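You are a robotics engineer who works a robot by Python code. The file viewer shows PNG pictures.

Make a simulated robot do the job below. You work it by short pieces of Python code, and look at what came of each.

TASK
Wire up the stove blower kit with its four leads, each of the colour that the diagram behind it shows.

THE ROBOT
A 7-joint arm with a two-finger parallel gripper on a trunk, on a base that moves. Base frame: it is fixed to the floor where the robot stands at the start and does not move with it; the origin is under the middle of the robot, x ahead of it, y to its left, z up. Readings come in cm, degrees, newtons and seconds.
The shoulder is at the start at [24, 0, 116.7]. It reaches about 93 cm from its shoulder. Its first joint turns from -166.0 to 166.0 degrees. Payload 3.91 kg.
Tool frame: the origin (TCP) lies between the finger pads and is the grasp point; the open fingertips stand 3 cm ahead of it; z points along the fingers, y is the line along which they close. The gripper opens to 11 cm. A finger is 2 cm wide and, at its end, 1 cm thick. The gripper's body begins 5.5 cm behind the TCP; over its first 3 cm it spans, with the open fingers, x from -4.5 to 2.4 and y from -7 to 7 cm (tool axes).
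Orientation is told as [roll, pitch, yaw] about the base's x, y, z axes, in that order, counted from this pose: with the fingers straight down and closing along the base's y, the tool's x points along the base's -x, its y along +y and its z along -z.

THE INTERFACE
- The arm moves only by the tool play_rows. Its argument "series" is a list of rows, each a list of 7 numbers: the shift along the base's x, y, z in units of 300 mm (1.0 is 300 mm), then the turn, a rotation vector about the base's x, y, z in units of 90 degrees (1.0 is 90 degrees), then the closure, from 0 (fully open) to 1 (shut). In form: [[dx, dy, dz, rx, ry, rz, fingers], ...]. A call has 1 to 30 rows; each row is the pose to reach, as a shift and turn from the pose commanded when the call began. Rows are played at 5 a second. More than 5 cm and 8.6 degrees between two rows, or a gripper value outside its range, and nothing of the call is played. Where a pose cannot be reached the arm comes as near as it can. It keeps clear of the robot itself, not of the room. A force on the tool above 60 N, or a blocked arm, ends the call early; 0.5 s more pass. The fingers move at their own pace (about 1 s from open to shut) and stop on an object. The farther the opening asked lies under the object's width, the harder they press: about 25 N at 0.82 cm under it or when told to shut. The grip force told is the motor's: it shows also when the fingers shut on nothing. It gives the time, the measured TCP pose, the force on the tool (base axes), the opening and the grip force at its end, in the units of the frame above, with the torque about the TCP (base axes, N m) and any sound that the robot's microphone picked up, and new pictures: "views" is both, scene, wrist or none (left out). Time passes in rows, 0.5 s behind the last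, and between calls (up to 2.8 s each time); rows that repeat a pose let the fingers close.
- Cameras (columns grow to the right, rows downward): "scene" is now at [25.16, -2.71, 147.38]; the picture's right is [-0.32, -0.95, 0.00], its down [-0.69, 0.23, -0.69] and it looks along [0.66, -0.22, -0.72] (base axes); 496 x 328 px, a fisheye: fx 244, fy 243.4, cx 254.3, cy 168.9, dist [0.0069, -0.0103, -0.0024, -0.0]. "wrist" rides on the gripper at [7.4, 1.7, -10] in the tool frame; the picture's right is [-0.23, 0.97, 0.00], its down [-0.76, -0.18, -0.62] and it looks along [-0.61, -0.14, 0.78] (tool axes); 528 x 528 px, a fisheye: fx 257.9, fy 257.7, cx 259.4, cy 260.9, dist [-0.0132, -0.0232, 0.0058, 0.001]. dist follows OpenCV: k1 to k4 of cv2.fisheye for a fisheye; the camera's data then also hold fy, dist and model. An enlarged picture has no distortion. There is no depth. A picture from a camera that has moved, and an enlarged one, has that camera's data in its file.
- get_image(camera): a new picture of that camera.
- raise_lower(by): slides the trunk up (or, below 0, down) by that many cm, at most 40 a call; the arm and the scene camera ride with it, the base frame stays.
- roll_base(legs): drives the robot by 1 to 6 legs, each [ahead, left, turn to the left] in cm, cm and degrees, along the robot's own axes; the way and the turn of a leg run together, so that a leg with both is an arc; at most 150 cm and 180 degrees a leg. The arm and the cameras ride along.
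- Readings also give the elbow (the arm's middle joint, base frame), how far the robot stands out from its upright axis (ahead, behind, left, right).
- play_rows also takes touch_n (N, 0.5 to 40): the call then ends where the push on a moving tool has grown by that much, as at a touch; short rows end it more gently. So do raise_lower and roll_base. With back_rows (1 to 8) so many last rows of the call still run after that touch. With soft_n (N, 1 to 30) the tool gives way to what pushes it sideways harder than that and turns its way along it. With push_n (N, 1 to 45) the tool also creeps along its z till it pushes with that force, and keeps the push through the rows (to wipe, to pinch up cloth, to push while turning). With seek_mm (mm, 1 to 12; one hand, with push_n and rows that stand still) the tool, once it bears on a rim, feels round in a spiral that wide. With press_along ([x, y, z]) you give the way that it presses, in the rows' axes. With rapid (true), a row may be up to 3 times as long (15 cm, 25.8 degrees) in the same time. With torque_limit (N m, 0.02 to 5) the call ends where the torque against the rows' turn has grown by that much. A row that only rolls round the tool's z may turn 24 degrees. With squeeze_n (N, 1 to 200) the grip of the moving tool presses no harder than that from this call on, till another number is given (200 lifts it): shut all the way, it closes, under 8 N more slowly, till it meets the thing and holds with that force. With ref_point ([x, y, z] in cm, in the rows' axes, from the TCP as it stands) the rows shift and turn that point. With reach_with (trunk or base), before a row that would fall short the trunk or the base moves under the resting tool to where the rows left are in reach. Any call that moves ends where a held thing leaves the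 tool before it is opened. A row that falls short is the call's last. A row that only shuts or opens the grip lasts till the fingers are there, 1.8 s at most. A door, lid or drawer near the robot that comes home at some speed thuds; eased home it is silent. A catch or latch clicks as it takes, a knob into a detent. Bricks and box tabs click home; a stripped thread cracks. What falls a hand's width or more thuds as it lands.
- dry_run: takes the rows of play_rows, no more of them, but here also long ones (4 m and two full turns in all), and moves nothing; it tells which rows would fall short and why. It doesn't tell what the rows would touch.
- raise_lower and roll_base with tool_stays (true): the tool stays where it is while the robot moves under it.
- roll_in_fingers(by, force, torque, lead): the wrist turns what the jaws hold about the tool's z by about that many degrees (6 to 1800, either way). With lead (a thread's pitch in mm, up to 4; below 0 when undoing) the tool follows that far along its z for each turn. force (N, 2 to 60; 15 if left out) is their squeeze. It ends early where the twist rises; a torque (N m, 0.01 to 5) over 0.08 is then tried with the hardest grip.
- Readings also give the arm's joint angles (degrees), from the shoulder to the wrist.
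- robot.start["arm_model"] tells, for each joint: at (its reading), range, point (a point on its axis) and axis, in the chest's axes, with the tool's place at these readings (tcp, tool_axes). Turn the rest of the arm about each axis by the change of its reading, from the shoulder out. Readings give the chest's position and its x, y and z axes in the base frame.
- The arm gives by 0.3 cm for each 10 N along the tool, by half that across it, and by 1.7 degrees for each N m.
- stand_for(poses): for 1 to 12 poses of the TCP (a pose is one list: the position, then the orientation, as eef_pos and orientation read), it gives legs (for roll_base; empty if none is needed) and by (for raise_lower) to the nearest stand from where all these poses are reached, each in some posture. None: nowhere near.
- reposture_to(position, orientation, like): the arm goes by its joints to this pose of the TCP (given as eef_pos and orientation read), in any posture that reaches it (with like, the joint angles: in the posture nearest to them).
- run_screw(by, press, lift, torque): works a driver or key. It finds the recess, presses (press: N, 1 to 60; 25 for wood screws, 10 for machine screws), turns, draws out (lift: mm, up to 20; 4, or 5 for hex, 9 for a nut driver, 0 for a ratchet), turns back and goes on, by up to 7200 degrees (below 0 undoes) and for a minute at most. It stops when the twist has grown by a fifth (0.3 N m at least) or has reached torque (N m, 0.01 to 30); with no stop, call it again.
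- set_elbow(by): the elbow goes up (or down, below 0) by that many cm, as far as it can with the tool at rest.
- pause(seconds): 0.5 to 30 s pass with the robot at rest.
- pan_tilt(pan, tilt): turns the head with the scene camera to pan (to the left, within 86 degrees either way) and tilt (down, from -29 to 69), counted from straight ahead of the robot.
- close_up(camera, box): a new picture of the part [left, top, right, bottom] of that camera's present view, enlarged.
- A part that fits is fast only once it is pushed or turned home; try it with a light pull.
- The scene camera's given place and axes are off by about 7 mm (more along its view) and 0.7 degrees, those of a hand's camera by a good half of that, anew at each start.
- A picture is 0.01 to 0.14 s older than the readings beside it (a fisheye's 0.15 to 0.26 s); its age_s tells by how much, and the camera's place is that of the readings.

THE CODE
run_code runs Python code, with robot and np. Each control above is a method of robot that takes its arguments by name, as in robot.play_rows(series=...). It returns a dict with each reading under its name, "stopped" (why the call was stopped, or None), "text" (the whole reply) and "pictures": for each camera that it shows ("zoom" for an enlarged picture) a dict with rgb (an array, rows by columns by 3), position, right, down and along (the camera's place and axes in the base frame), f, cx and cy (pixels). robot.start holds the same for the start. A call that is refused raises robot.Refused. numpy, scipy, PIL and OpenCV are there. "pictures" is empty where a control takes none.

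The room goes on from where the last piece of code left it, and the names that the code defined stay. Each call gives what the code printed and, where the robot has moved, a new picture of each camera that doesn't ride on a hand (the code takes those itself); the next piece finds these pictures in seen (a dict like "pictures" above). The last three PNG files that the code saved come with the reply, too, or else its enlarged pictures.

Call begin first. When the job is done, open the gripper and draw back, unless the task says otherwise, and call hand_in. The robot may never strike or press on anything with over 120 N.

Request:
begin()

```text
The code runs in /workdir/runs/start0.
clock: 0.0
eef_pos: [47.24, -34.57, 118.56]
orientation: [0.1, 0.0, -0.1]
contact_force: [-0.3, -0.2, -1.2]
ft_torque: [-0.01, -0.03, -0.01]
grip_width: 11.02
grasp_force: 0.1
joint angles: [-1.2, 103.8, 65.1, 109.6, 67.6, 107.8, 65.0]
elbow: [58.92, -2.51, 126.67]
trunk travel left (down, up): [-68.2, 0.0]
robot x, y, heading: [0.27, 0.35, 0.0]
stands out: [65.7, 34.0, 34.0, 41.6]
chest position: [13.99, -0.01, 116.7]
chest axes: [[1.0, 0.0, 0.0], [0.0, 1.0, 0.0], [0.0, 0.0, 1.0]]
head pan, tilt: [-18.4, 46.2]
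at 0 s; pictures: scene
```

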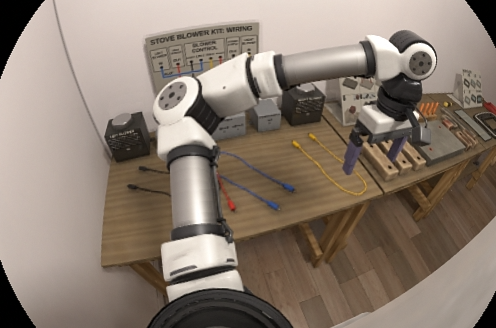

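```python
print({k:v for k,v in robot.start.items() if k not in ('pictures',)})
from PIL import Image
def save(p,name,scale=1):
    im=Image.fromarray(p['rgb'])
    if scale!=1: im=im.resize((int(im.width*scale),int(im.height*scale)),Image.LANCZOS)
    im.save(name)
r=robot.get_image(camera='wrist'); print(r['text'])
save(r['pictures']['wrist'],'w.png')
print({k:v for k,v in r['pictures']['wrist'].items() if k!='rgb'})
r=robot.close_up(camera='scene',box=[90,10,350,170]); save(r['pictures']['zoom'],'z.png')
print({k:v for k,v in r['pictures']['zoom'].items() if k!='rgb'})
```

```text
{'stopped': None, 'text': 'clock: 0.0\neef_pos: [47.24, -34.57, 118.56]\norientation: [0.1, 0.0, -0.1]\ncontact_force: [-0.3, -0.2, -1.2]\nft_torque: [-0.01, -0.03, -0.01]\ngrip_width: 11.02\ngrasp_force: 0.1\njoint angles: [-1.2, 103.8, 65.1, 109.6, 67.6, 107.8, 65.0]\nelbow: [58.92, -2.51, 126.67]\ntrunk travel left (down, up): [-68.2, 0.0]\nrobot x, y, heading: [0.27, 0.35, 0.0]\nstands out: [65.7, 34.0, 34.0, 41.6]\nchest position: [13.99, -0.01, 116.7]\nchest axes: [[1.0, 0.0, 0.0], [0.0, 1.0, 0.0], [0.0, 0.0, 1.0]]\nhead pan, tilt: [-18.4, 46.2]', 'clock': 0.0, 'eef_pos': [47.24, -34.57, 118.56], 'orientation': [0.1, 0.0, -0.1], 'contact_force': [-0.3, -0.2, -1.2], 'ft_torque': [-0.01, -0.03, -0.01], 'grip_width': 11.02, 'grasp_force': 0.1, 'joint angles': [-1.2, 103.8, 65.1, 109.6, 67.6, 107.8, 65.0], 'elbow': [58.92, -2.51, 126.67], 'trunk travel left (down, up)': [-68.2, 0.0], 'robot x, y, heading': [0.27, 0.35, 0.0], 'stands out': [65.7, 34.0, 34.0, 41.6], 'chest position': [13.99, -0.01, 116.7], 'chest axes': [[1.0, 0.0, 0.0], [0.0, 1.0, 0.0], [0.0, 0.0, 1.0]], 'head pan, tilt': [-18.4, 46.2], 'arm_model': {'at': [-1.17, 103.85, 65.05, 109.57, 67.6, 107.81, 64.97], 'range': [[-164.0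, 164.0], [-66.0, 124.0], [-147.0, 147.0], [2.0, 147.0], [-164.0, 164.0], [-115.0, 115.0], [-172.0, 172.0]], 'point': [[10.0, 0.0, 10.0], [10.0, 0.0, 0.0], [20.48, 0.21, 2.59], [44.66, -2.49, 10.06], [43.14, -13.44, 14.86], [33.28, -34.56, 22.35], [33.28, -34.56, 15.35]], 'axis': [[0.0, 0.0, -1.0], [0.0204, -0.9998, 0.0], [0.9707, 0.0198, 0.2394], [0.2256, -0.4173, -0.8803], [-0.4029, -0.8627, 0.3057], [0.9061, -0.4232, 0.0], [0.0, 0.0002, -1.0]], 'slides': [False, False, False, False, False, False, False], 'tcp': [33.28, -34.55, 1.85], 'tool_axes': [[-1.0, 0.0, 0.0], [0.0, 1.0, 0.0002], [0.0, 0.0002, -1.0]]}}
taken
{'position': array([ 39.95, -32.86, 128.66]), 'right': array([2.280e-01, 9.736e-01, 9.000e-04]), 'down': array([ 0.7611, -0.1788,  0.6236]), 'along': array([ 0.6073, -0.1415, -0.7818]), 'f': 257.9, 'cx': 259.4, 'cy': 260.9, 'fy': 257.7, 'dist': array([-0.0132, -0.0232,  0.0058,  0.001 ]), 'model': 'fisheye', 'age_s': 0.195}
{'position': array([ 25.16,  -2.71, 147.38]), 'right': array([-0.3152, -0.949 ,  0.    ]), 'down': array([-0.6851,  0.2276, -0.692 ]), 'along': array([ 0.6567, -0.2181, -0.7219]), 'f': 335.9, 'cx': 330.8, 'cy': 407.4, 'age_s': 0.244}
at 0 s; pictures: w.png, z.png
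```

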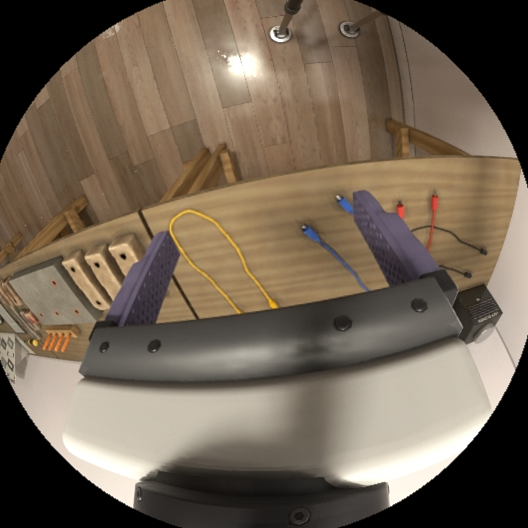

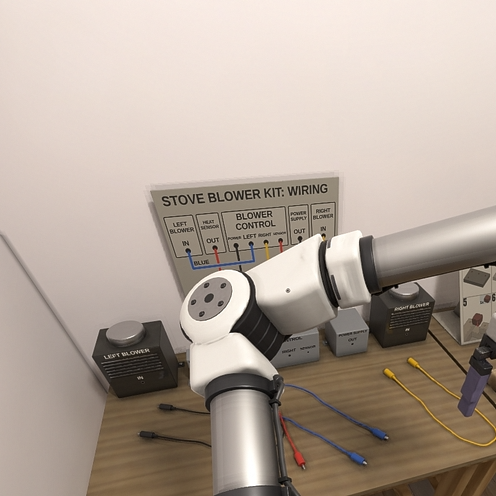

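```python
import cv2
from scipy.spatial.transform import Rotation as Rot
np.set_printoptions(precision=2,suppress=True,linewidth=150)
def ray(p,u,v):
    fy=p.get('fy',p['f'])
    x=(u-p['cx'])/p['f']; y=(v-p['cy'])/fy
    if p.get('model')=='fisheye':
        td=np.hypot(x,y); k=p['dist']; t=td
        for i in range(20):
            t=td/(1+k[0]*t**2+k[1]*t**4+k[2]*t**6+k[3]*t**8)
        d=np.array([x/td*np.sin(t),y/td*np.sin(t),np.cos(t)]) if td>1e-9 else np.array([0,0,1.])
    else:
        d=np.array([x,y,1.])
    w=d[0]*np.array(p['right'])+d[1]*np.array(p['down'])+d[2]*np.array(p['along'])
    return np.array(p['position'],float),w/np.linalg.norm(w)
def proj(p,X):
    d=np.array(X,float)-np.array(p['position'])
    x,y,z=d@np.array(p['right']),d@np.array(p['down']),d@np.array(p['along'])
    fy=p.get('fy',p['f'])
    if p.get('model')=='fisheye':
        r=np.hypot(x,y); t=np.arctan2(r,z); k=p['dist']
        td=t*(1+k[0]*t**2+k[1]*t**4+k[2]*t**6+k[3]*t**8)
        return np.array([p['cx']+p['f']*td*x/r,p['cy']+fy*td*y/r])
    return np.array([p['cx']+p['f']*x/z,p['cy']+fy*y/z])
def onplane(p,u,v,val,ax=2):
    o,d=ray(p,u,v); return o+d*(val-o[ax])/d[ax]
def tri(obs):
    A=np.zeros((3,3));b=np.zeros(3);rs=[]
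    for p,u,v in obs:
        o,d=ray(p,u,v); M=np.eye(3)-np.outer(d,d); A+=M;b+=M@o; rs.append((o,M))
    X=np.linalg.solve(A,b)
    return X,np.array([np.linalg.norm(M@(X-o)) for o,M in rs])
S0=robot.get_image(camera='scene')['pictures']['scene']; W0=robot.get_image(camera='wrist')['pictures']['wrist']
print(tri([(S0,293,189),(W0,305,228)]))
print(tri([(S0,278,208),(W0,339,198)]))
print(tri([(S0,233,209),(W0,400,204)]))
print(tri([(S0,129,186),(W0,486,252)]))
```

```text
(array([ 67.34, -30.02,  86.61]), array([0.51, 0.51]))
(array([ 62.21, -22.76,  86.41]), array([0.46, 0.46]))
(array([65.66, -9.73, 86.7 ]), array([0.7, 0.7]))
(array([84.21, 22.85, 87.76]), array([0.75, 0.75]))
at 0 s; pictures: none, as the robot has not moved
```

```python
R0=np.array([[-1,0,0],[0,1,0],[0,0,-1.]])
def ori2R(o): return Rot.from_euler('xyz',o,degrees=True).as_matrix()@R0
def R2ori(R): return Rot.from_matrix(R@R0.T).as_euler('xyz',degrees=True)
ST={'p':np.array(robot.start['eef_pos']),'R':ori2R([0,0,0]),'g':0.0}
def brief(r):
    print('t',r.get('clock'),'pos',r['eef_pos'],'ori',r['orientation'],'F',r['contact_force'],'T',r['ft_torque'],'w',r['grip_width'],r['grasp_force'],'stop',r['stopped'])
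    print('  q',r['joint angles'],'elbow',r['elbow'])
def mkrows(p0,Ra,p1,R1,g,step=4.0,astep=7.0,n=None):
    dp=np.array(p1,float)-p0; rv=Rot.from_matrix(R1@Ra.T).as_rotvec(degrees=True)
    if n is None: n=int(max(1,np.ceil(np.linalg.norm(dp)/step),np.ceil(np.linalg.norm(rv)/astep)))
    return [list(dp*(i/n)/30)+list(rv*(i/n)/90)+[g] for i in range(1,n+1)]
rows=mkrows(ST['p'],ST['R'],[20,-62,120],ST['R'],0)
print(robot.dry_run(series=rows)['text'])
```

```text
every row is in reach
at 0 s; pictures: scene
```

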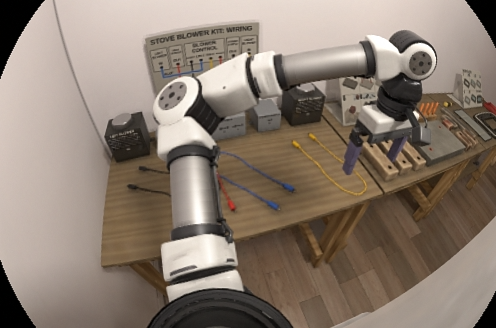

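```python
r=robot.play_rows(series=rows); brief(r)
r=robot.pan_tilt(pan=0,tilt=42)
```

```text
t 2.6 pos [20.13, -61.99, 120.0] ori [0.2, 0.0, -0.1] F [-0.6, 0.3, -0.8] T [0.0, 0.02, 0.03] w 11.02 0.0 stop None
  q [62.8, 112.6, 87.1, 57.1, 72.1, 104.4, 57.2] elbow [35.89, -31.13, 130.47]
at 4 s; pictures: scene
```

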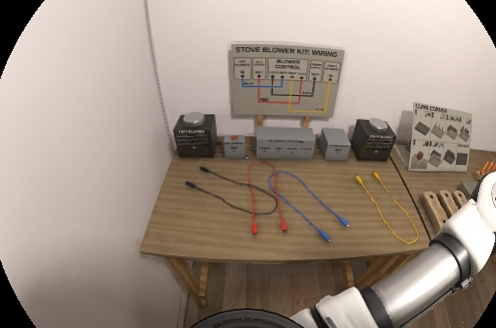

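```python
def zoom(cam,box,name,scale=2):
    p=robot.close_up(camera=cam,box=box)['pictures']['zoom']; save(p,name,scale); return p
Z1=zoom('scene',[222,35,352,125],'z1.png')
Z2=zoom('scene',[168,100,400,175],'z2.png')
Z3=zoom('scene',[170,150,430,260],'z3.png')
print(Z1['rgb'].shape,Z2['rgb'].shape)
```

```text
(496, 496, 3) (496, 496, 3)
at 4 s; pictures: z1.png, z2.png, z3.png
```

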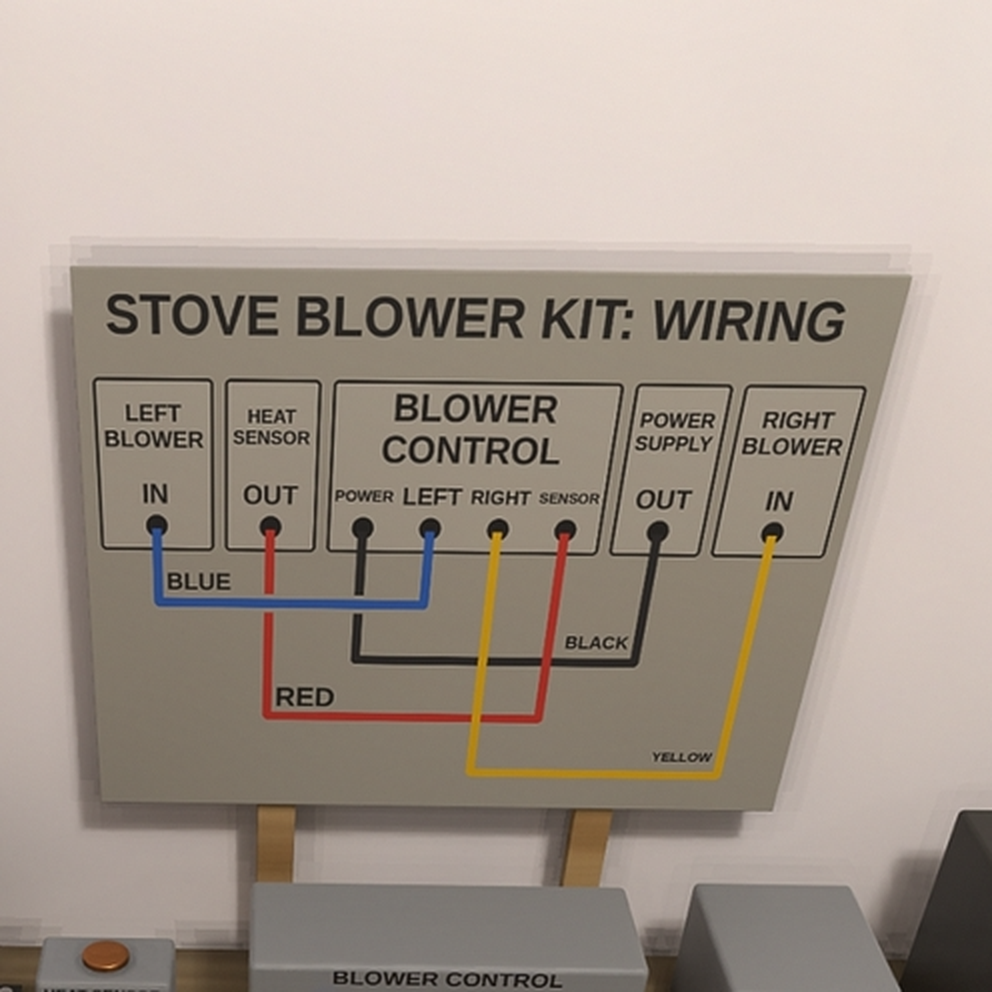

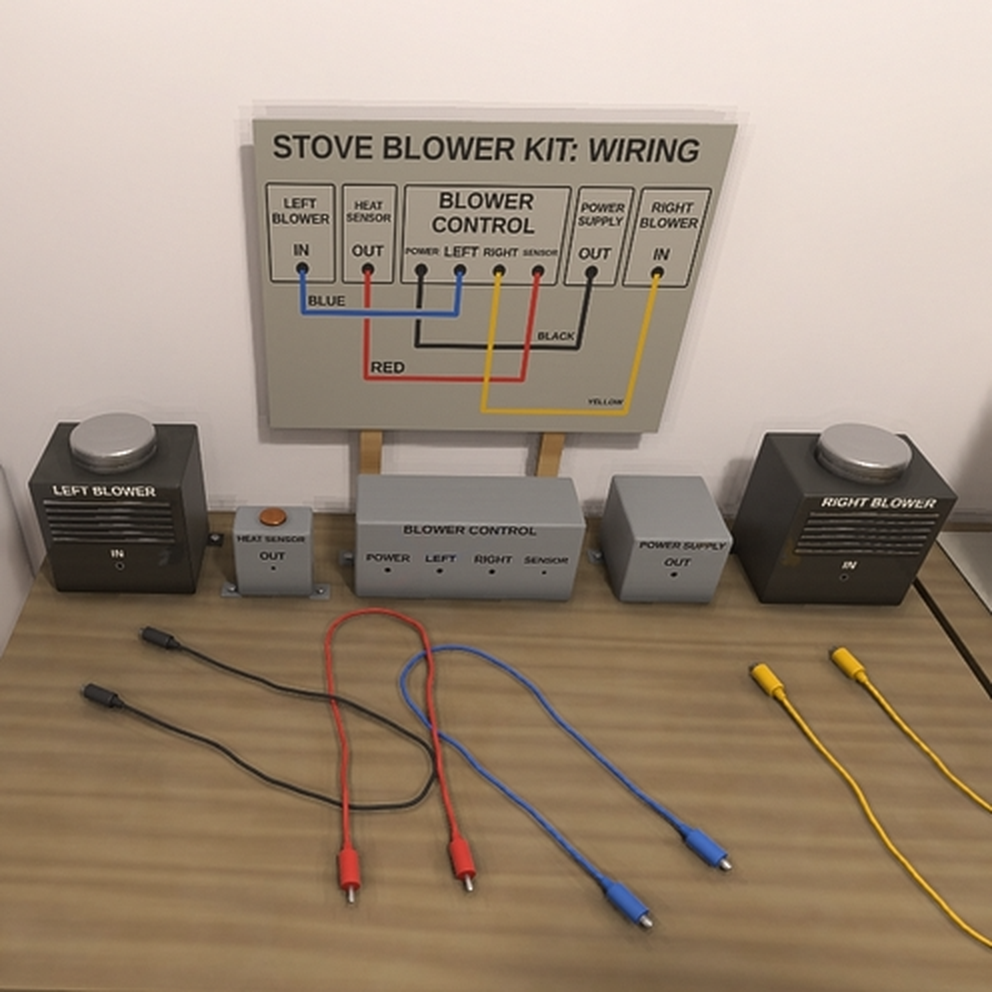

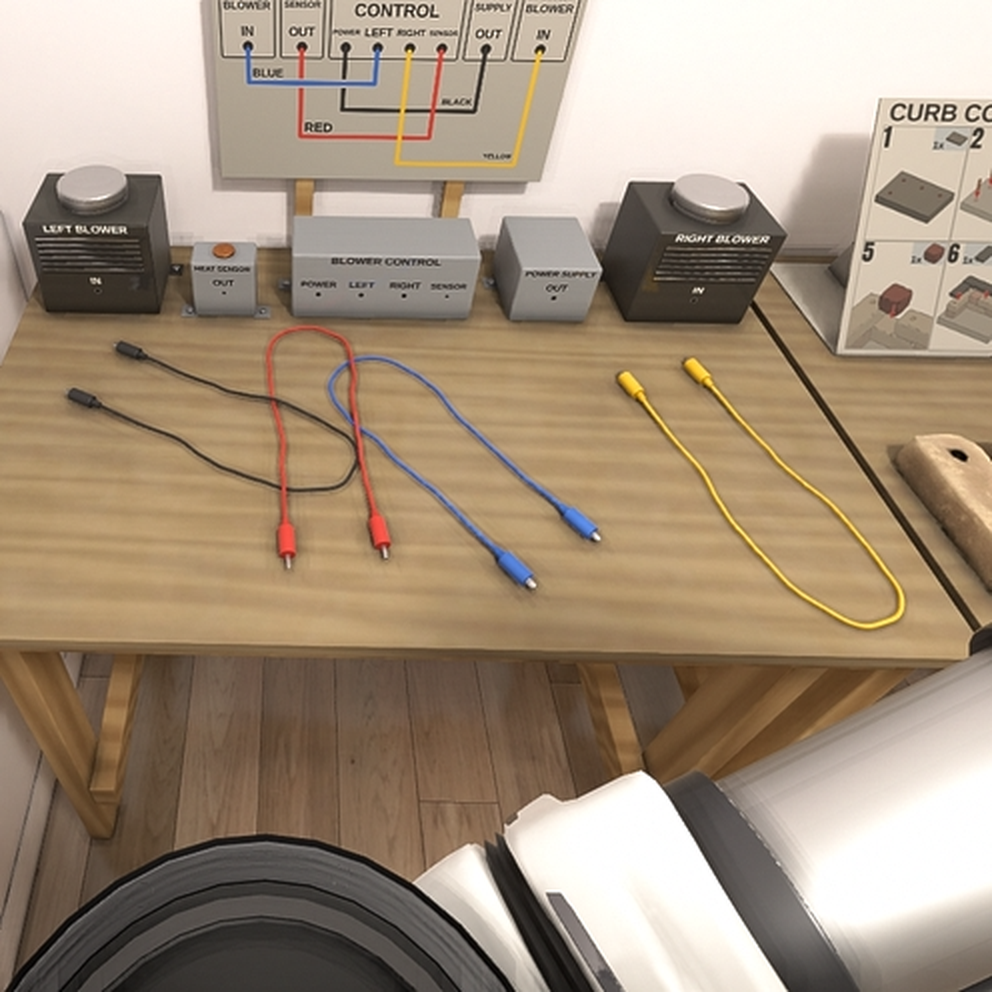

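```python
S1=seen['scene']
Z1=zoom('scene',[250,115,322,170],'z1.png')
Z2=zoom('scene',[240,155,310,225],'z2.png')
Z3=zoom('scene',[245,190,355,250],'z3.png')
for nm,(u,v) in dict(box_l=(177,158),box_r=(386,161),ctl=(284,159),tabl=(140,253),tabr=(428,250),red1=(255,232),red2=(285,228),blue1=(325,237),blue2=(345,222),blk1=(190,185),blk2=(204,169),y1=(360,181),y2=(376,175)).items():
    print(nm,onplane(S1,u,v,86))
```

```text
box_l [101.38  31.92  86.  ]
box_r [ 99.78 -57.65  86.  ]
ctl [100.53 -11.88  86.  ]
tabl [57.05 34.11 86.  ]
tabr [ 54.76 -57.01  86.  ]
red1 [66.35 -0.23 86.  ]
red2 [67.69 -9.36 86.  ]
blue1 [ 63.88 -21.33  86.  ]
blue2 [ 69.1  -29.13  86.  ]
blk1 [85.93 23.19 86.  ]
blk2 [94.58 19.29 86.  ]
y1 [ 87.69 -40.39  86.  ]
y2 [ 90.94 -48.84  86.  ]
at 4 s; pictures: z1.png, z2.png, z3.png
```

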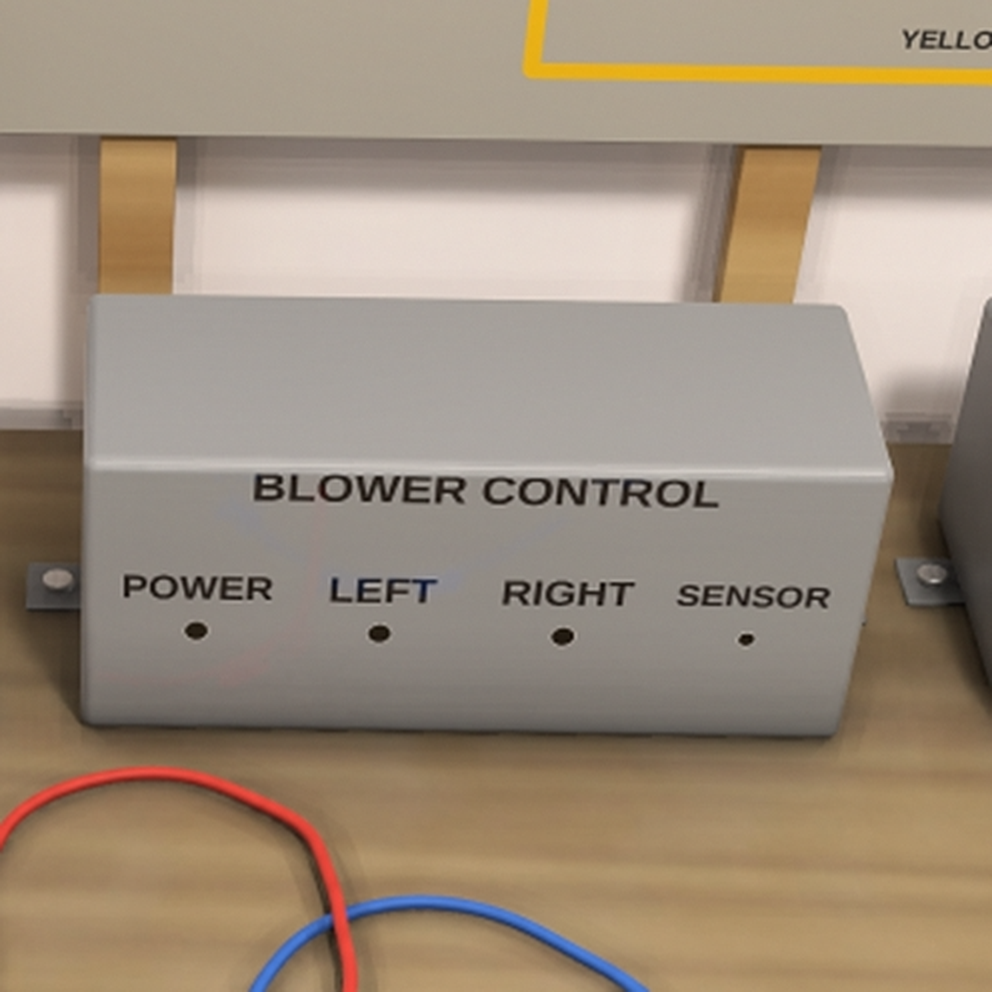

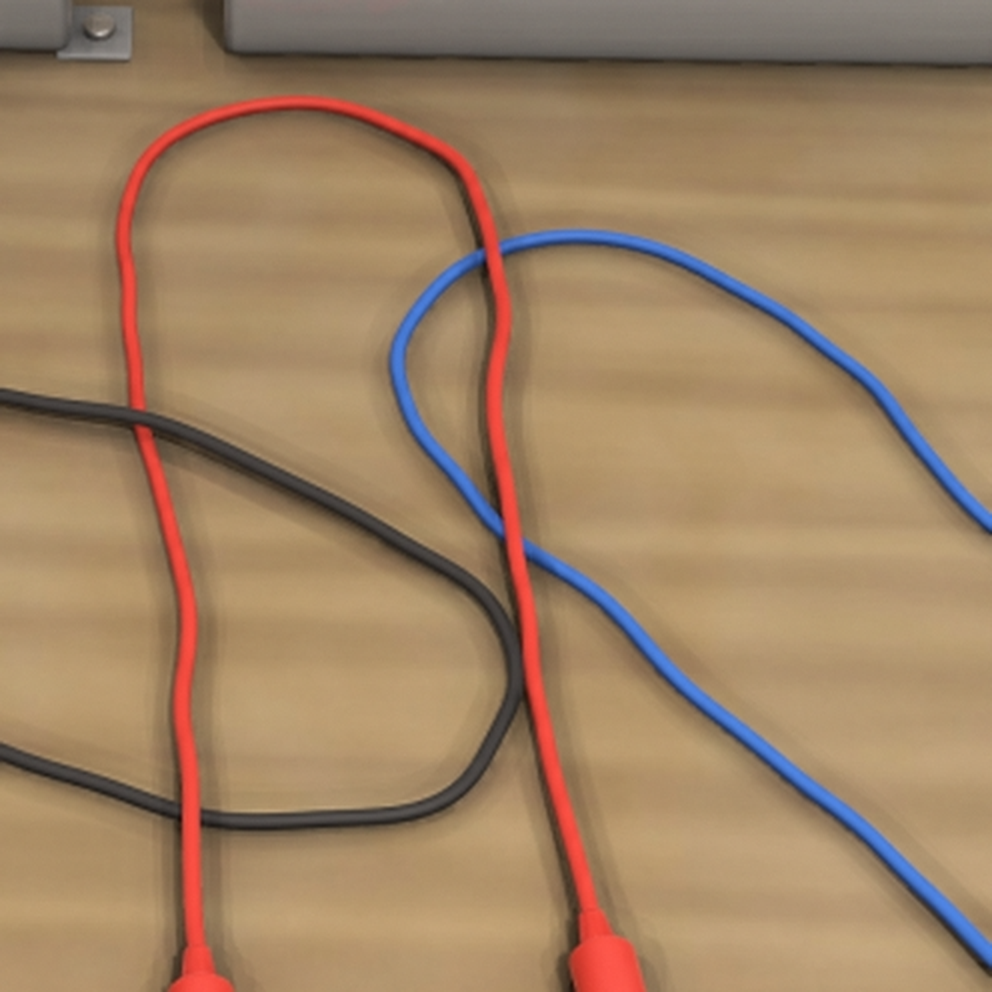

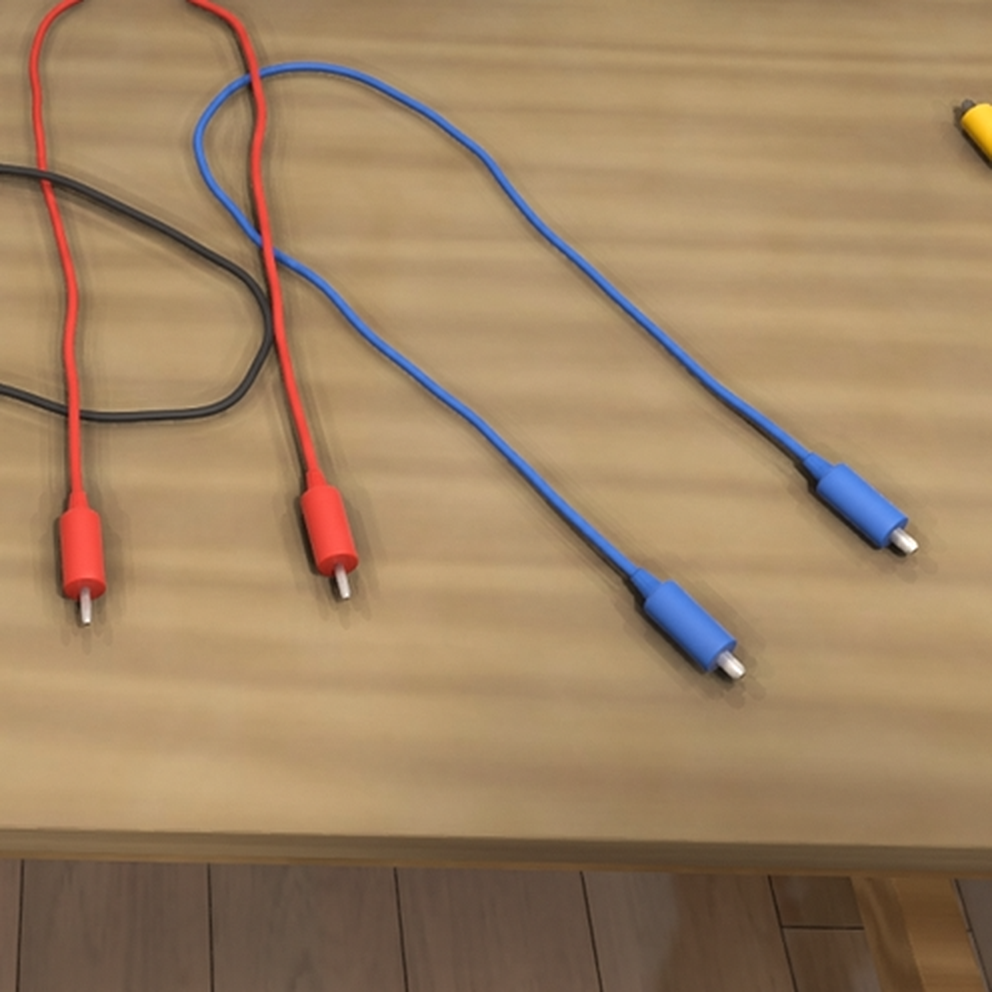

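```python
r=robot.get_image(camera='wrist'); save(r['pictures']['wrist'],'w.png',1.6)
for poses in ([[97,25,92,0,-25,0]],[[97,-51,92,0,-25,0]],[[97,25,92,0,-25,0],[97,-51,92,0,-25,0],[66,0,89,0,-25,180]]):
    print(robot.stand_for(poses=poses)['text'])
print(ori2R([0,-25,0]))
```

```text
legs: [[15.0, 0.0, 0.0]]
by: 0.0
legs: [[15.0, -22.5, 0.0]]
by: 0.0
legs: [[22.5, -15.0, 0.0]]
by: 0.0
[[-0.91  0.    0.42]
 [ 0.    1.    0.  ]
 [-0.42  0.   -0.91]]
at 4 s; pictures: scene, w.png
```

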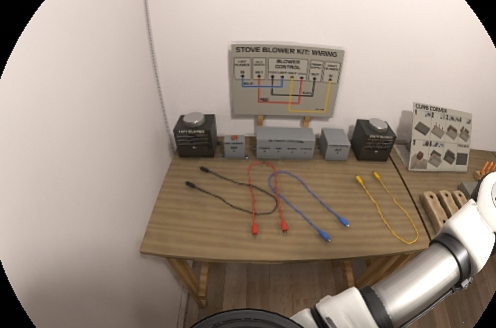

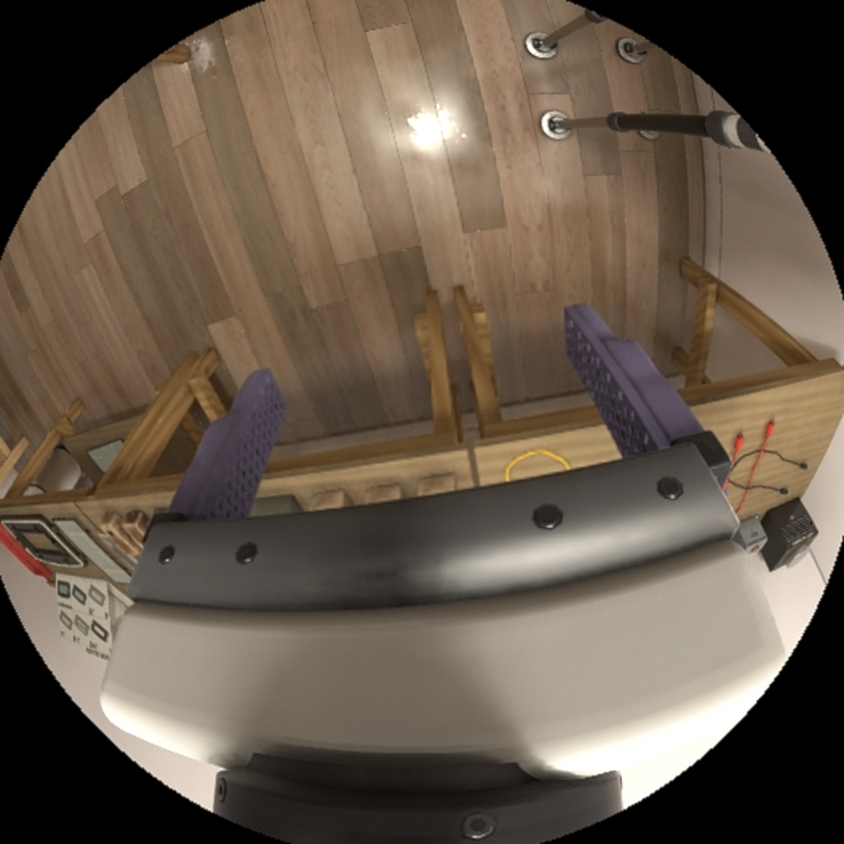

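```python
r=robot.roll_base(legs=[[15,-12,0]]); print(r['text'])
S2=r['pictures']['scene']
Z2=zoom('scene',[110,90,400,280],'z2.png')
```

```text
clock: 6.0
eef_pos: [35.0, -74.04, 120.15]
orientation: [0.1, 0.0, -0.2]
contact_force: [-0.1, -0.3, 0.4]
ft_torque: [0.05, -0.02, 0.02]
grip_width: 11.02
grasp_force: 0.1
joint angles: [62.8, 112.6, 87.1, 57.2, 72.1, 104.3, 57.2]
elbow: [50.9, -43.03, 130.72]
trunk travel left (down, up): [-68.1, 0.1]
robot x, y, heading: [15.33, -11.91, -0.1]
stands out: [43.0, 34.0, 34.0, 69.0]
chest position: [29.1, -12.08, 116.55]
chest axes: [[1.0, -0.0023, 0.0003], [0.0023, 1.0, -0.0002], [-0.0003, 0.0002, 1.0]]
head pan, tilt: [0.0, 42.0]
at 6 s; pictures: scene, z2.png
```

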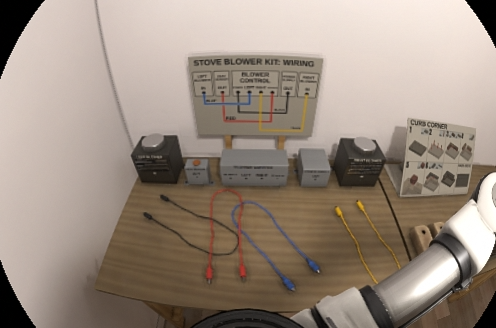

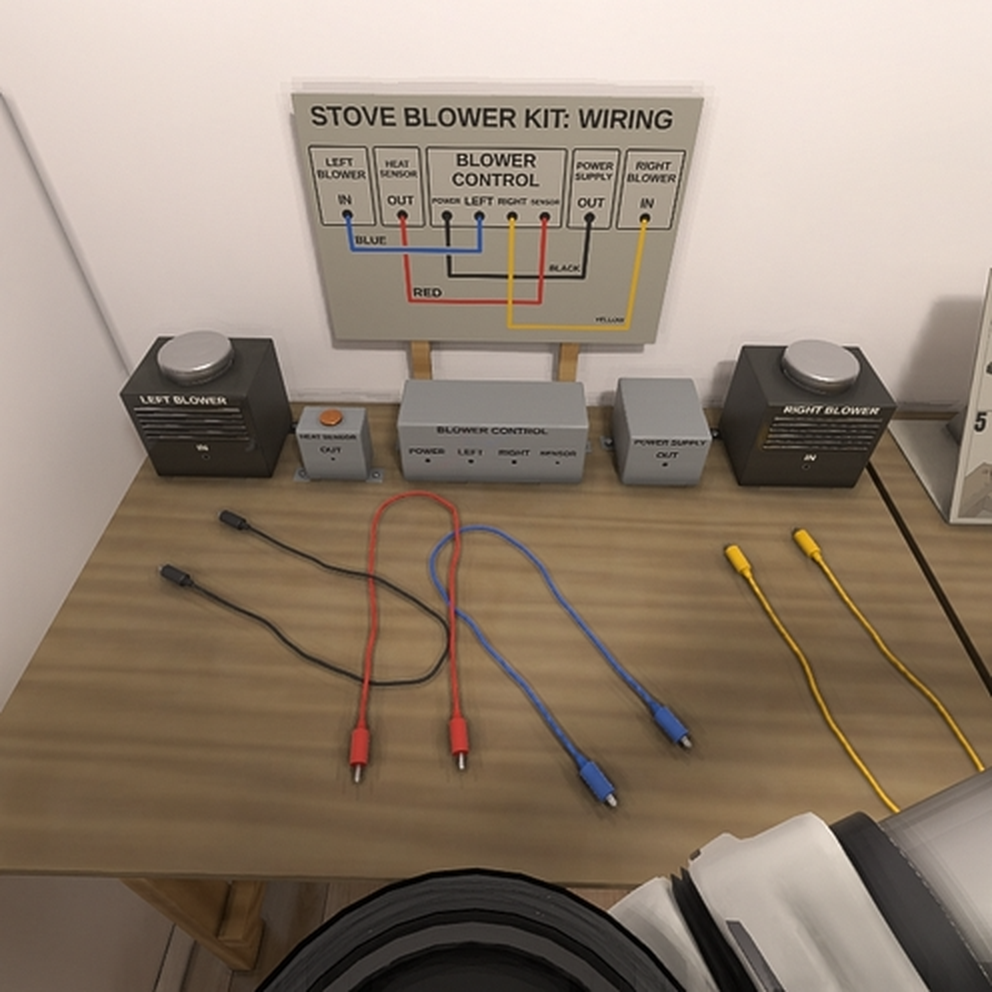

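```python
ZS={}
for nm,b in dict(lb=[130,130,215,200],ct=[215,140,295,200],rb=[295,130,390,200]).items():
    ZS[nm]=robot.close_up(camera='scene',box=b)['pictures']['zoom']
LAST={'r':r}
def cur():
    r=LAST['r']; return np.array(r['eef_pos'],float),ori2R(r['orientation'])
def play(rows,quiet=False,**kw):
    r=robot.play_rows(series=rows,**kw); LAST['r']=r; ST['g']=rows[-1][6]
    if not quiet: brief(r)
    return r
def move(p=None,R=None,g=None,step=3.5,astep=6.5,dry=False,n=None,hold=0,quiet=False,**kw):
    p0,Ra=cur()
    p=p0 if p is None else np.array(p,float); R=Ra if R is None else (ori2R(R) if np.ndim(R)==1 else R)
    g=ST['g'] if g is None else g
    rows=mkrows(p0,Ra,p,R,g,step,astep,n); rows+= [rows[-1]]*hold
    assert len(rows)<=30,len(rows)
    if dry: print(robot.dry_run(series=rows)['text']); return
    return play(rows,quiet,**kw)
def tilted(yaw,t=25): return ori2R([0,-t,yaw])
move([70,-30,118],tilted(0),dry=True)
move([70,-30,118],tilted(0))
r=robot.get_image(camera='wrist'); save(r['pictures']['wrist'],'w.png',1.6)
```

```text
every row is in reach
t 9.8 pos [69.98, -29.92, 117.92] ori [-0.3, -25.0, 0.5] F [-0.1, -0.2, 0.6] T [0.04, -0.01, 0.01] w 11.02 0.1 stop None
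  q [-36.2, 108.7, 59.1, 133.9, 79.8, 102.9, 78.8] elbow [67.94, 4.99, 129.9]
at 10 s; pictures: scene, w.png
```

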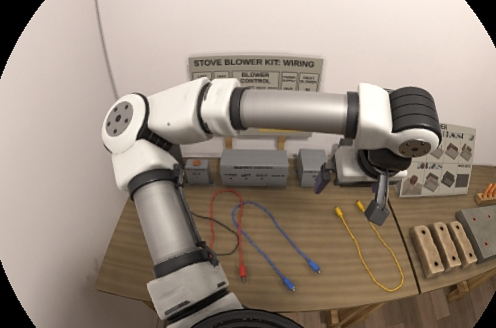

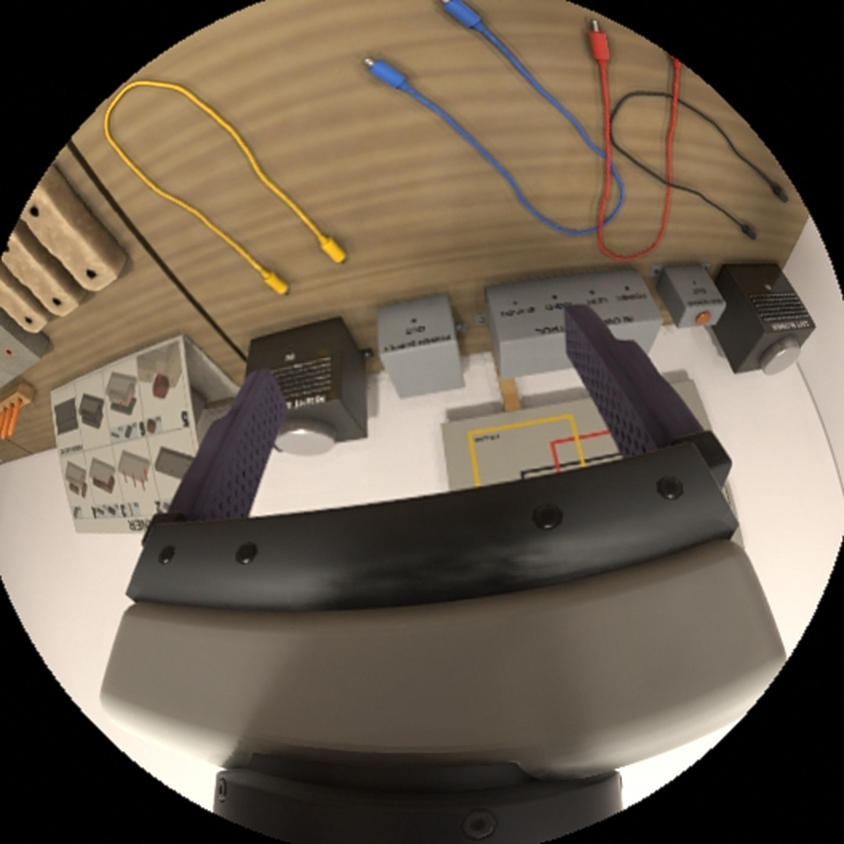

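```python
W1=r['pictures']['wrist']
names=['LB','HS','POWER','LEFT','RIGHT','SENSOR','PS','RB']
pz=[(206,457),(333,459),(428,461),(471,461),(514,462),(557,463),(665,464),(806,467)]
SOCK={}
for n,(u,v) in zip(names,pz):
    SOCK[n]=onplane(Z2,(u+.5)/2-.5,(v+.5)/2-.5,100.5,0); print(n,SOCK[n])
for n,(u,v) in dict(PS=(414,320),SENSOR=(515,302),RIGHT=(554,297),POWER=(627,288)).items():
    a,b=pz[names.index(n)]
    print(n,tri([(Z2,(a+.5)/2-.5,(b+.5)/2-.5),(W1,(u+.5)/1.6-.5,(v+.5)/1.6-.5)]))
# wall line
for uv in [(180,292),(186,300),(180,327)]: print(onplane(S1,*uv,0))
move([86,-14,103],tilted(0),dry=True)
move([86,-14,103],tilted(0))
r=robot.get_image(camera='wrist'); save(r['pictures']['wrist'],'w.png',1.6)
```

```text
LB [100.5   22.97  90.73]
HS [100.5    7.48  90.35]
POWER [100.5   -4.17  89.98]
LEFT [100.5   -9.47  89.97]
RIGHT [100.5  -14.78  89.79]
SENSOR [100.5  -20.11  89.6 ]
PS [100.5  -33.52  89.4 ]
RB [100.5  -51.19  88.83]
PS (array([101.79, -33.92,  87.72]), array([0.32, 0.32]))
SENSOR (array([101.18, -20.13,  88.4 ]), array([0.4, 0.4]))
RIGHT (array([101.15, -14.73,  88.6 ]), array([0.41, 0.41]))
POWER (array([100.66,  -4.02,  89.16]), array([0.49, 0.49]))
[74.46 46.58  0.  ]
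[69.4  41.96  0.  ]
[51.22 43.56  0.  ]
every row is in reach
t 11.8 pos [86.25, -13.84, 103.28] ori [0.2, -24.8, -0.6] F [0.4, -0.6, 0.1] T [-0.01, 0.0, 0.0] w 11.02 0.2 stop None
  q [-60.5, 93.5, 83.3, 126.1, 105.9, 83.4, 113.7] elbow [59.81, 17.5, 119.12]
at 12 s; pictures: scene, w.png
```

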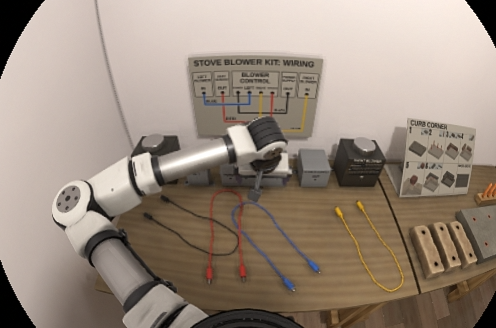

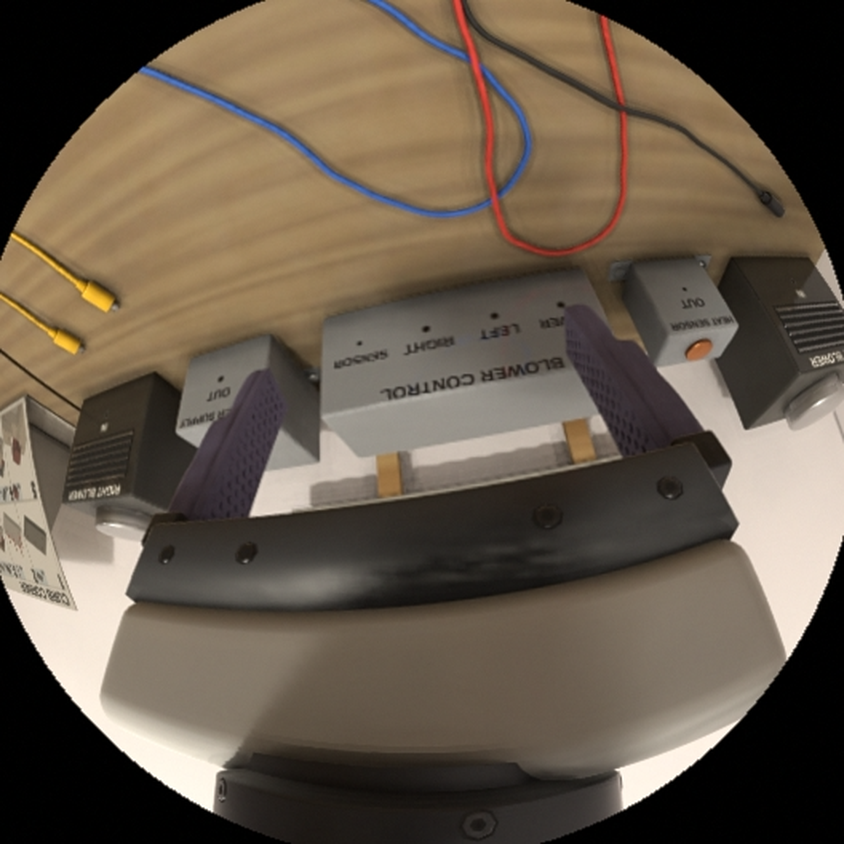

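```python
from scipy import ndimage as ndi
def wpic(): return robot.get_image(camera='wrist')['pictures']['wrist']
def camR(p):
    M=np.array([p['right'],p['down'],p['along']]).T
    U,_,Vt=np.linalg.svd(M); return U@Vt
def zoom_at(p,X,half=44,cam='wrist'):
    u,v=proj(p,X); H,W=p['rgb'].shape[:2]
    u=np.clip(u,half,W-half); v=np.clip(v,half,H-half)
    return robot.close_up(camera=cam,box=[int(u-half),int(v-half),int(u+half),int(v+half)])['pictures']['zoom']
def rectify(p,origin,eu,ev,su,sv,res=40):
    # picture of the plane origin+a*eu+b*ev, a in +-su, b in +-sv ; res px per cm
    a=(np.arange(int(2*su*res))+.5)/res-su; b=(np.arange(int(2*sv*res))+.5)/res-sv
    A,B=np.meshgrid(a,b); X=np.array(origin)+A[...,None]*np.array(eu)+B[...,None]*np.array(ev)
    d=X-np.array(p['position']); x,y,z=d@np.array(p['right']),d@np.array(p['down']),d@np.array(p['along'])
    fy=p.get('fy',p['f'])
    if p.get('model')=='fisheye':
        r=np.hypot(x,y)+1e-9; t=np.arctan2(r,z); k=p['dist']; td=t*(1+k[0]*t**2+k[1]*t**4+k[2]*t**6+k[3]*t**8)
        U=p['cx']+p['f']*td*x/r; V=p['cy']+fy*td*y/r
    else: U=p['cx']+p['f']*x/z; V=p['cy']+fy*y/z
    return cv2.remap(p['rgb'],U.astype(np.float32),V.astype(np.float32),cv2.INTER_CUBIC),X
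w=wpic()
for n,(u,v) in dict(PS=(220,379),SENSOR=(359,343),RIGHT=(426,329),LEFT=(494,316),POWER=(560,305),HS=(684,289)).items():
    a,b=pz[names.index(n)]
    X,e=tri([(Z2,(a+.5)/2-.5,(b+.5)/2-.5),(w,(u+.5)/1.6-.5,(v+.5)/1.6-.5)]); print(n,X,e, onplane(w,(u+.5)/1.6-.5,(v+.5)/1.6-.5,100.5,0))
z=zoom_at(w,SOCK['RIGHT']); print({k:v for k,v in z.items() if k!='rgb'},z['rgb'].shape)
save(z,'z.png')
im,X=rectify(z,SOCK['RIGHT'],[0,-1,0],[0,0,-1],4,4,60); Image.fromarray(im).save('r.png')
im,X=rectify(w,SOCK['RIGHT'],[0,-1,0],[0,0,-1],4,4,60); Image.fromarray(im).save('r2.png')
```

```text
PS [100.13 -33.55  89.26] [0.36 0.36] [100.5  -34.18  88.5 ]
SENSOR [101.65 -20.47  88.04] [0.36 0.36] [100.5  -20.36  88.57]
RIGHT [106.08 -15.21  84.21] [0.19 0.19] [100.5  -14.81  88.67]
LEFT [105.86  -9.    84.54] [0.28 0.28] [100.5   -9.37  88.72]
POWER [101.96  -3.74  88.05] [0.42 0.42] [100.5   -3.93  88.77]
HS [100.81   7.84  89.28] [0.57 0.57] [100.5    8.03  88.83]
{'position': array([ 75.31, -12.23, 109.34]), 'right': array([0.21, 0.97, 0.1 ]), 'down': array([ 0.43, -0.18,  0.88]), 'along': array([ 0.88, -0.15, -0.46]), 'f': 1449.1, 'cx': 217.4, 'cy': 555.8, 'age_s': 0.191} (528, 528, 3)
at 12 s; pictures: z.png, r.png, r2.png
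```

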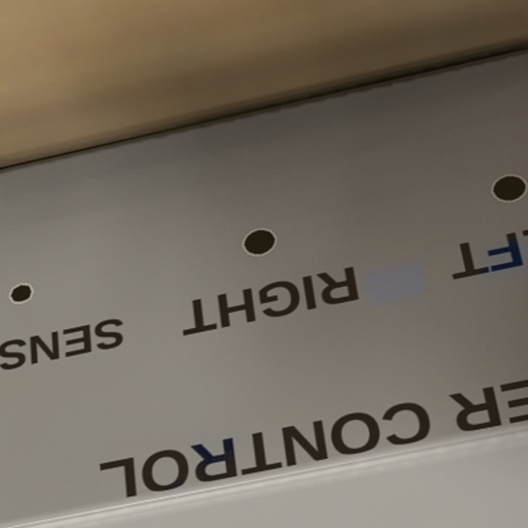

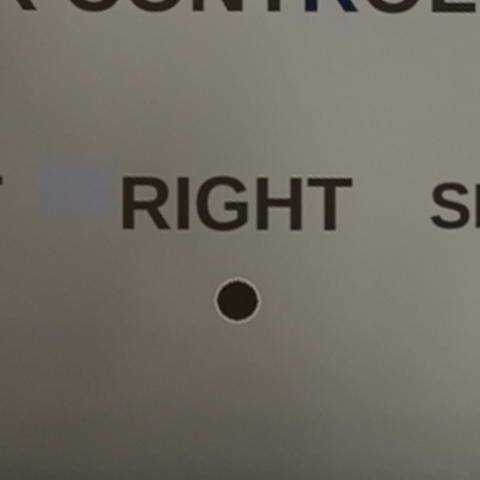

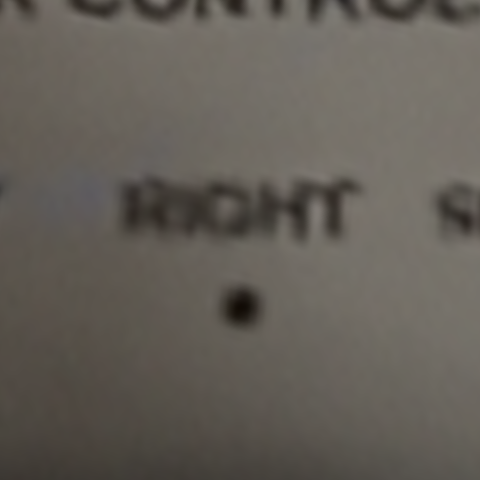

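```python
def rectify(p,origin,eu,ev,su,sv,res=40):
    a=(np.arange(int(2*su*res))+.5)/res-su; b=(np.arange(int(2*sv*res))+.5)/res-sv
    A,B=np.meshgrid(a,b); X=np.array(origin)+A[...,None]*np.array(eu)+B[...,None]*np.array(ev)
    d=X-np.array(p['position']); x,y,z=d@np.array(p['right']),d@np.array(p['down']),d@np.array(p['along'])
    fy=p.get('fy',p['f'])
    if p.get('model')=='fisheye':
        r=np.hypot(x,y)+1e-9; t=np.arctan2(r,z); k=p['dist']; td=t*(1+k[0]*t**2+k[1]*t**4+k[2]*t**6+k[3]*t**8)
        U=p['cx']+p['f']*td*x/r; V=p['cy']+fy*td*y/r
    else: U=p['cx']+p['f']*x/z; V=p['cy']+fy*y/z
    return cv2.remap(p['rgb'],(U-.5).astype(np.float32),(V-.5).astype(np.float32),cv2.INTER_CUBIC),X
for n,yy in zip(names,[23.3,8.0,-3.95,-9.37,-14.8,-20.3,-34,-51.8]): SOCK[n]=np.array([100.5,yy,88.7])
RAD={n:(0.23 if n in('HS','SENSOR') else 0.33) for n in names}
def find_sock(z,n,X0=None,win=0.9,res=80):
    X0=SOCK[n] if X0 is None else X0
    im,X=rectify(z,X0,[0,-1,0],[0,0,-1],win+.6,win+.6,res)
    g=np.log(im.astype(float).mean(2)+8)
    best=None
    k=int(.55*res); yy,xx=np.mgrid[-k:k+1,-k:k+1]; rr=np.hypot(xx,yy)/res
    for r0 in RAD[n]+np.array([-.03,-.015,0,.015,.03]):
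        inner=np.exp(-((rr-(r0-.04))/.025)**2); outer=np.exp(-((rr-(r0+.025))/.025)**2)
        K=outer/outer.sum()-inner/inner.sum()
        c=cv2.filter2D(g,-1,K); c[:k]=-9;c[-k:]=-9;c[:,:k]=-9;c[:,-k:]=-9
        j=np.unravel_index(c.argmax(),c.shape)
        if best is None or c[j]>best[0]: best=(c[j],j,r0)
    sc,j,r0=best
    vis=im.copy(); cv2.circle(vis,(int(j[1]),int(j[0])),int((r0+.12)*res),(0,255,0),1)
    return X[j],sc,r0,vis
OBS=[]
def observe(ns,keep=True,win=0.9):
    w=wpic(); Rc=camR(w); ims=[]; out={}
    for n in ns:
        z=zoom_at(w,SOCK[n]); X,sc,r0,vis=find_sock(z,n,win=win)
        d=X-w['position']; d/=np.linalg.norm(d)
        o=dict(n=n,C=np.array(w['position']),Rc=Rc,dc=Rc.T@d,X=X,sc=sc,r0=r0,view=LAST['r']['clock'],tcp=cur())
        if keep: OBS.append(o)
        out[n]=o; ims.append(cv2.resize(vis,(160,160)))
        print('   ',n,X,round(sc,2),round(r0,3))
    return out,np.hstack(ims)
def stack(ims,name):
    W=max(i.shape[1] for i in ims); Image.fromarray(np.vstack([np.pad(i,((0,0),(0,W-i.shape[1]),(0,0))) for i in ims])).save(name)
ims=[]
ims.append(observe(['HS','LEFT','RIGHT','SENSOR','PS'])[1])
move([93,-12,97],tilted(0)); ims.append(observe(['POWER','LEFT','RIGHT','SENSOR'])[1])
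stack(ims,'o.png')
save(wpic(),'w.png',1.6)
```

```text
HS [100.5    8.14  88.96] 1.2 0.215
    LEFT [100.5   -9.25  88.83] 1.13 0.33
    RIGHT [100.5  -14.73  88.81] 1.25 0.33
    SENSOR [100.5  -20.23  88.74] 1.31 0.23
    PS [100.5  -33.97  88.67] 1.19 0.33
t 12.8 pos [92.99, -12.24, 96.76] ori [0.2, -25.1, 0.0] F [-0.2, -0.2, -0.7] T [-0.01, 0.01, 0.0] w 11.02 0.1 stop None
  q [-56.9, 89.8, 90.4, 113.9, 112.0, 76.7, 120.1] elbow [61.66, 15.92, 115.67]
    POWER [100.5   -3.31  88.39] 0.06 0.3
    LEFT [100.5   -9.28  88.84] 1.04 0.33
    RIGHT [100.5  -14.78  88.81] 1.09 0.33
    SENSOR [100.5  -20.29  88.79] 1.31 0.23
at 13 s; pictures: scene, o.png, w.png
```

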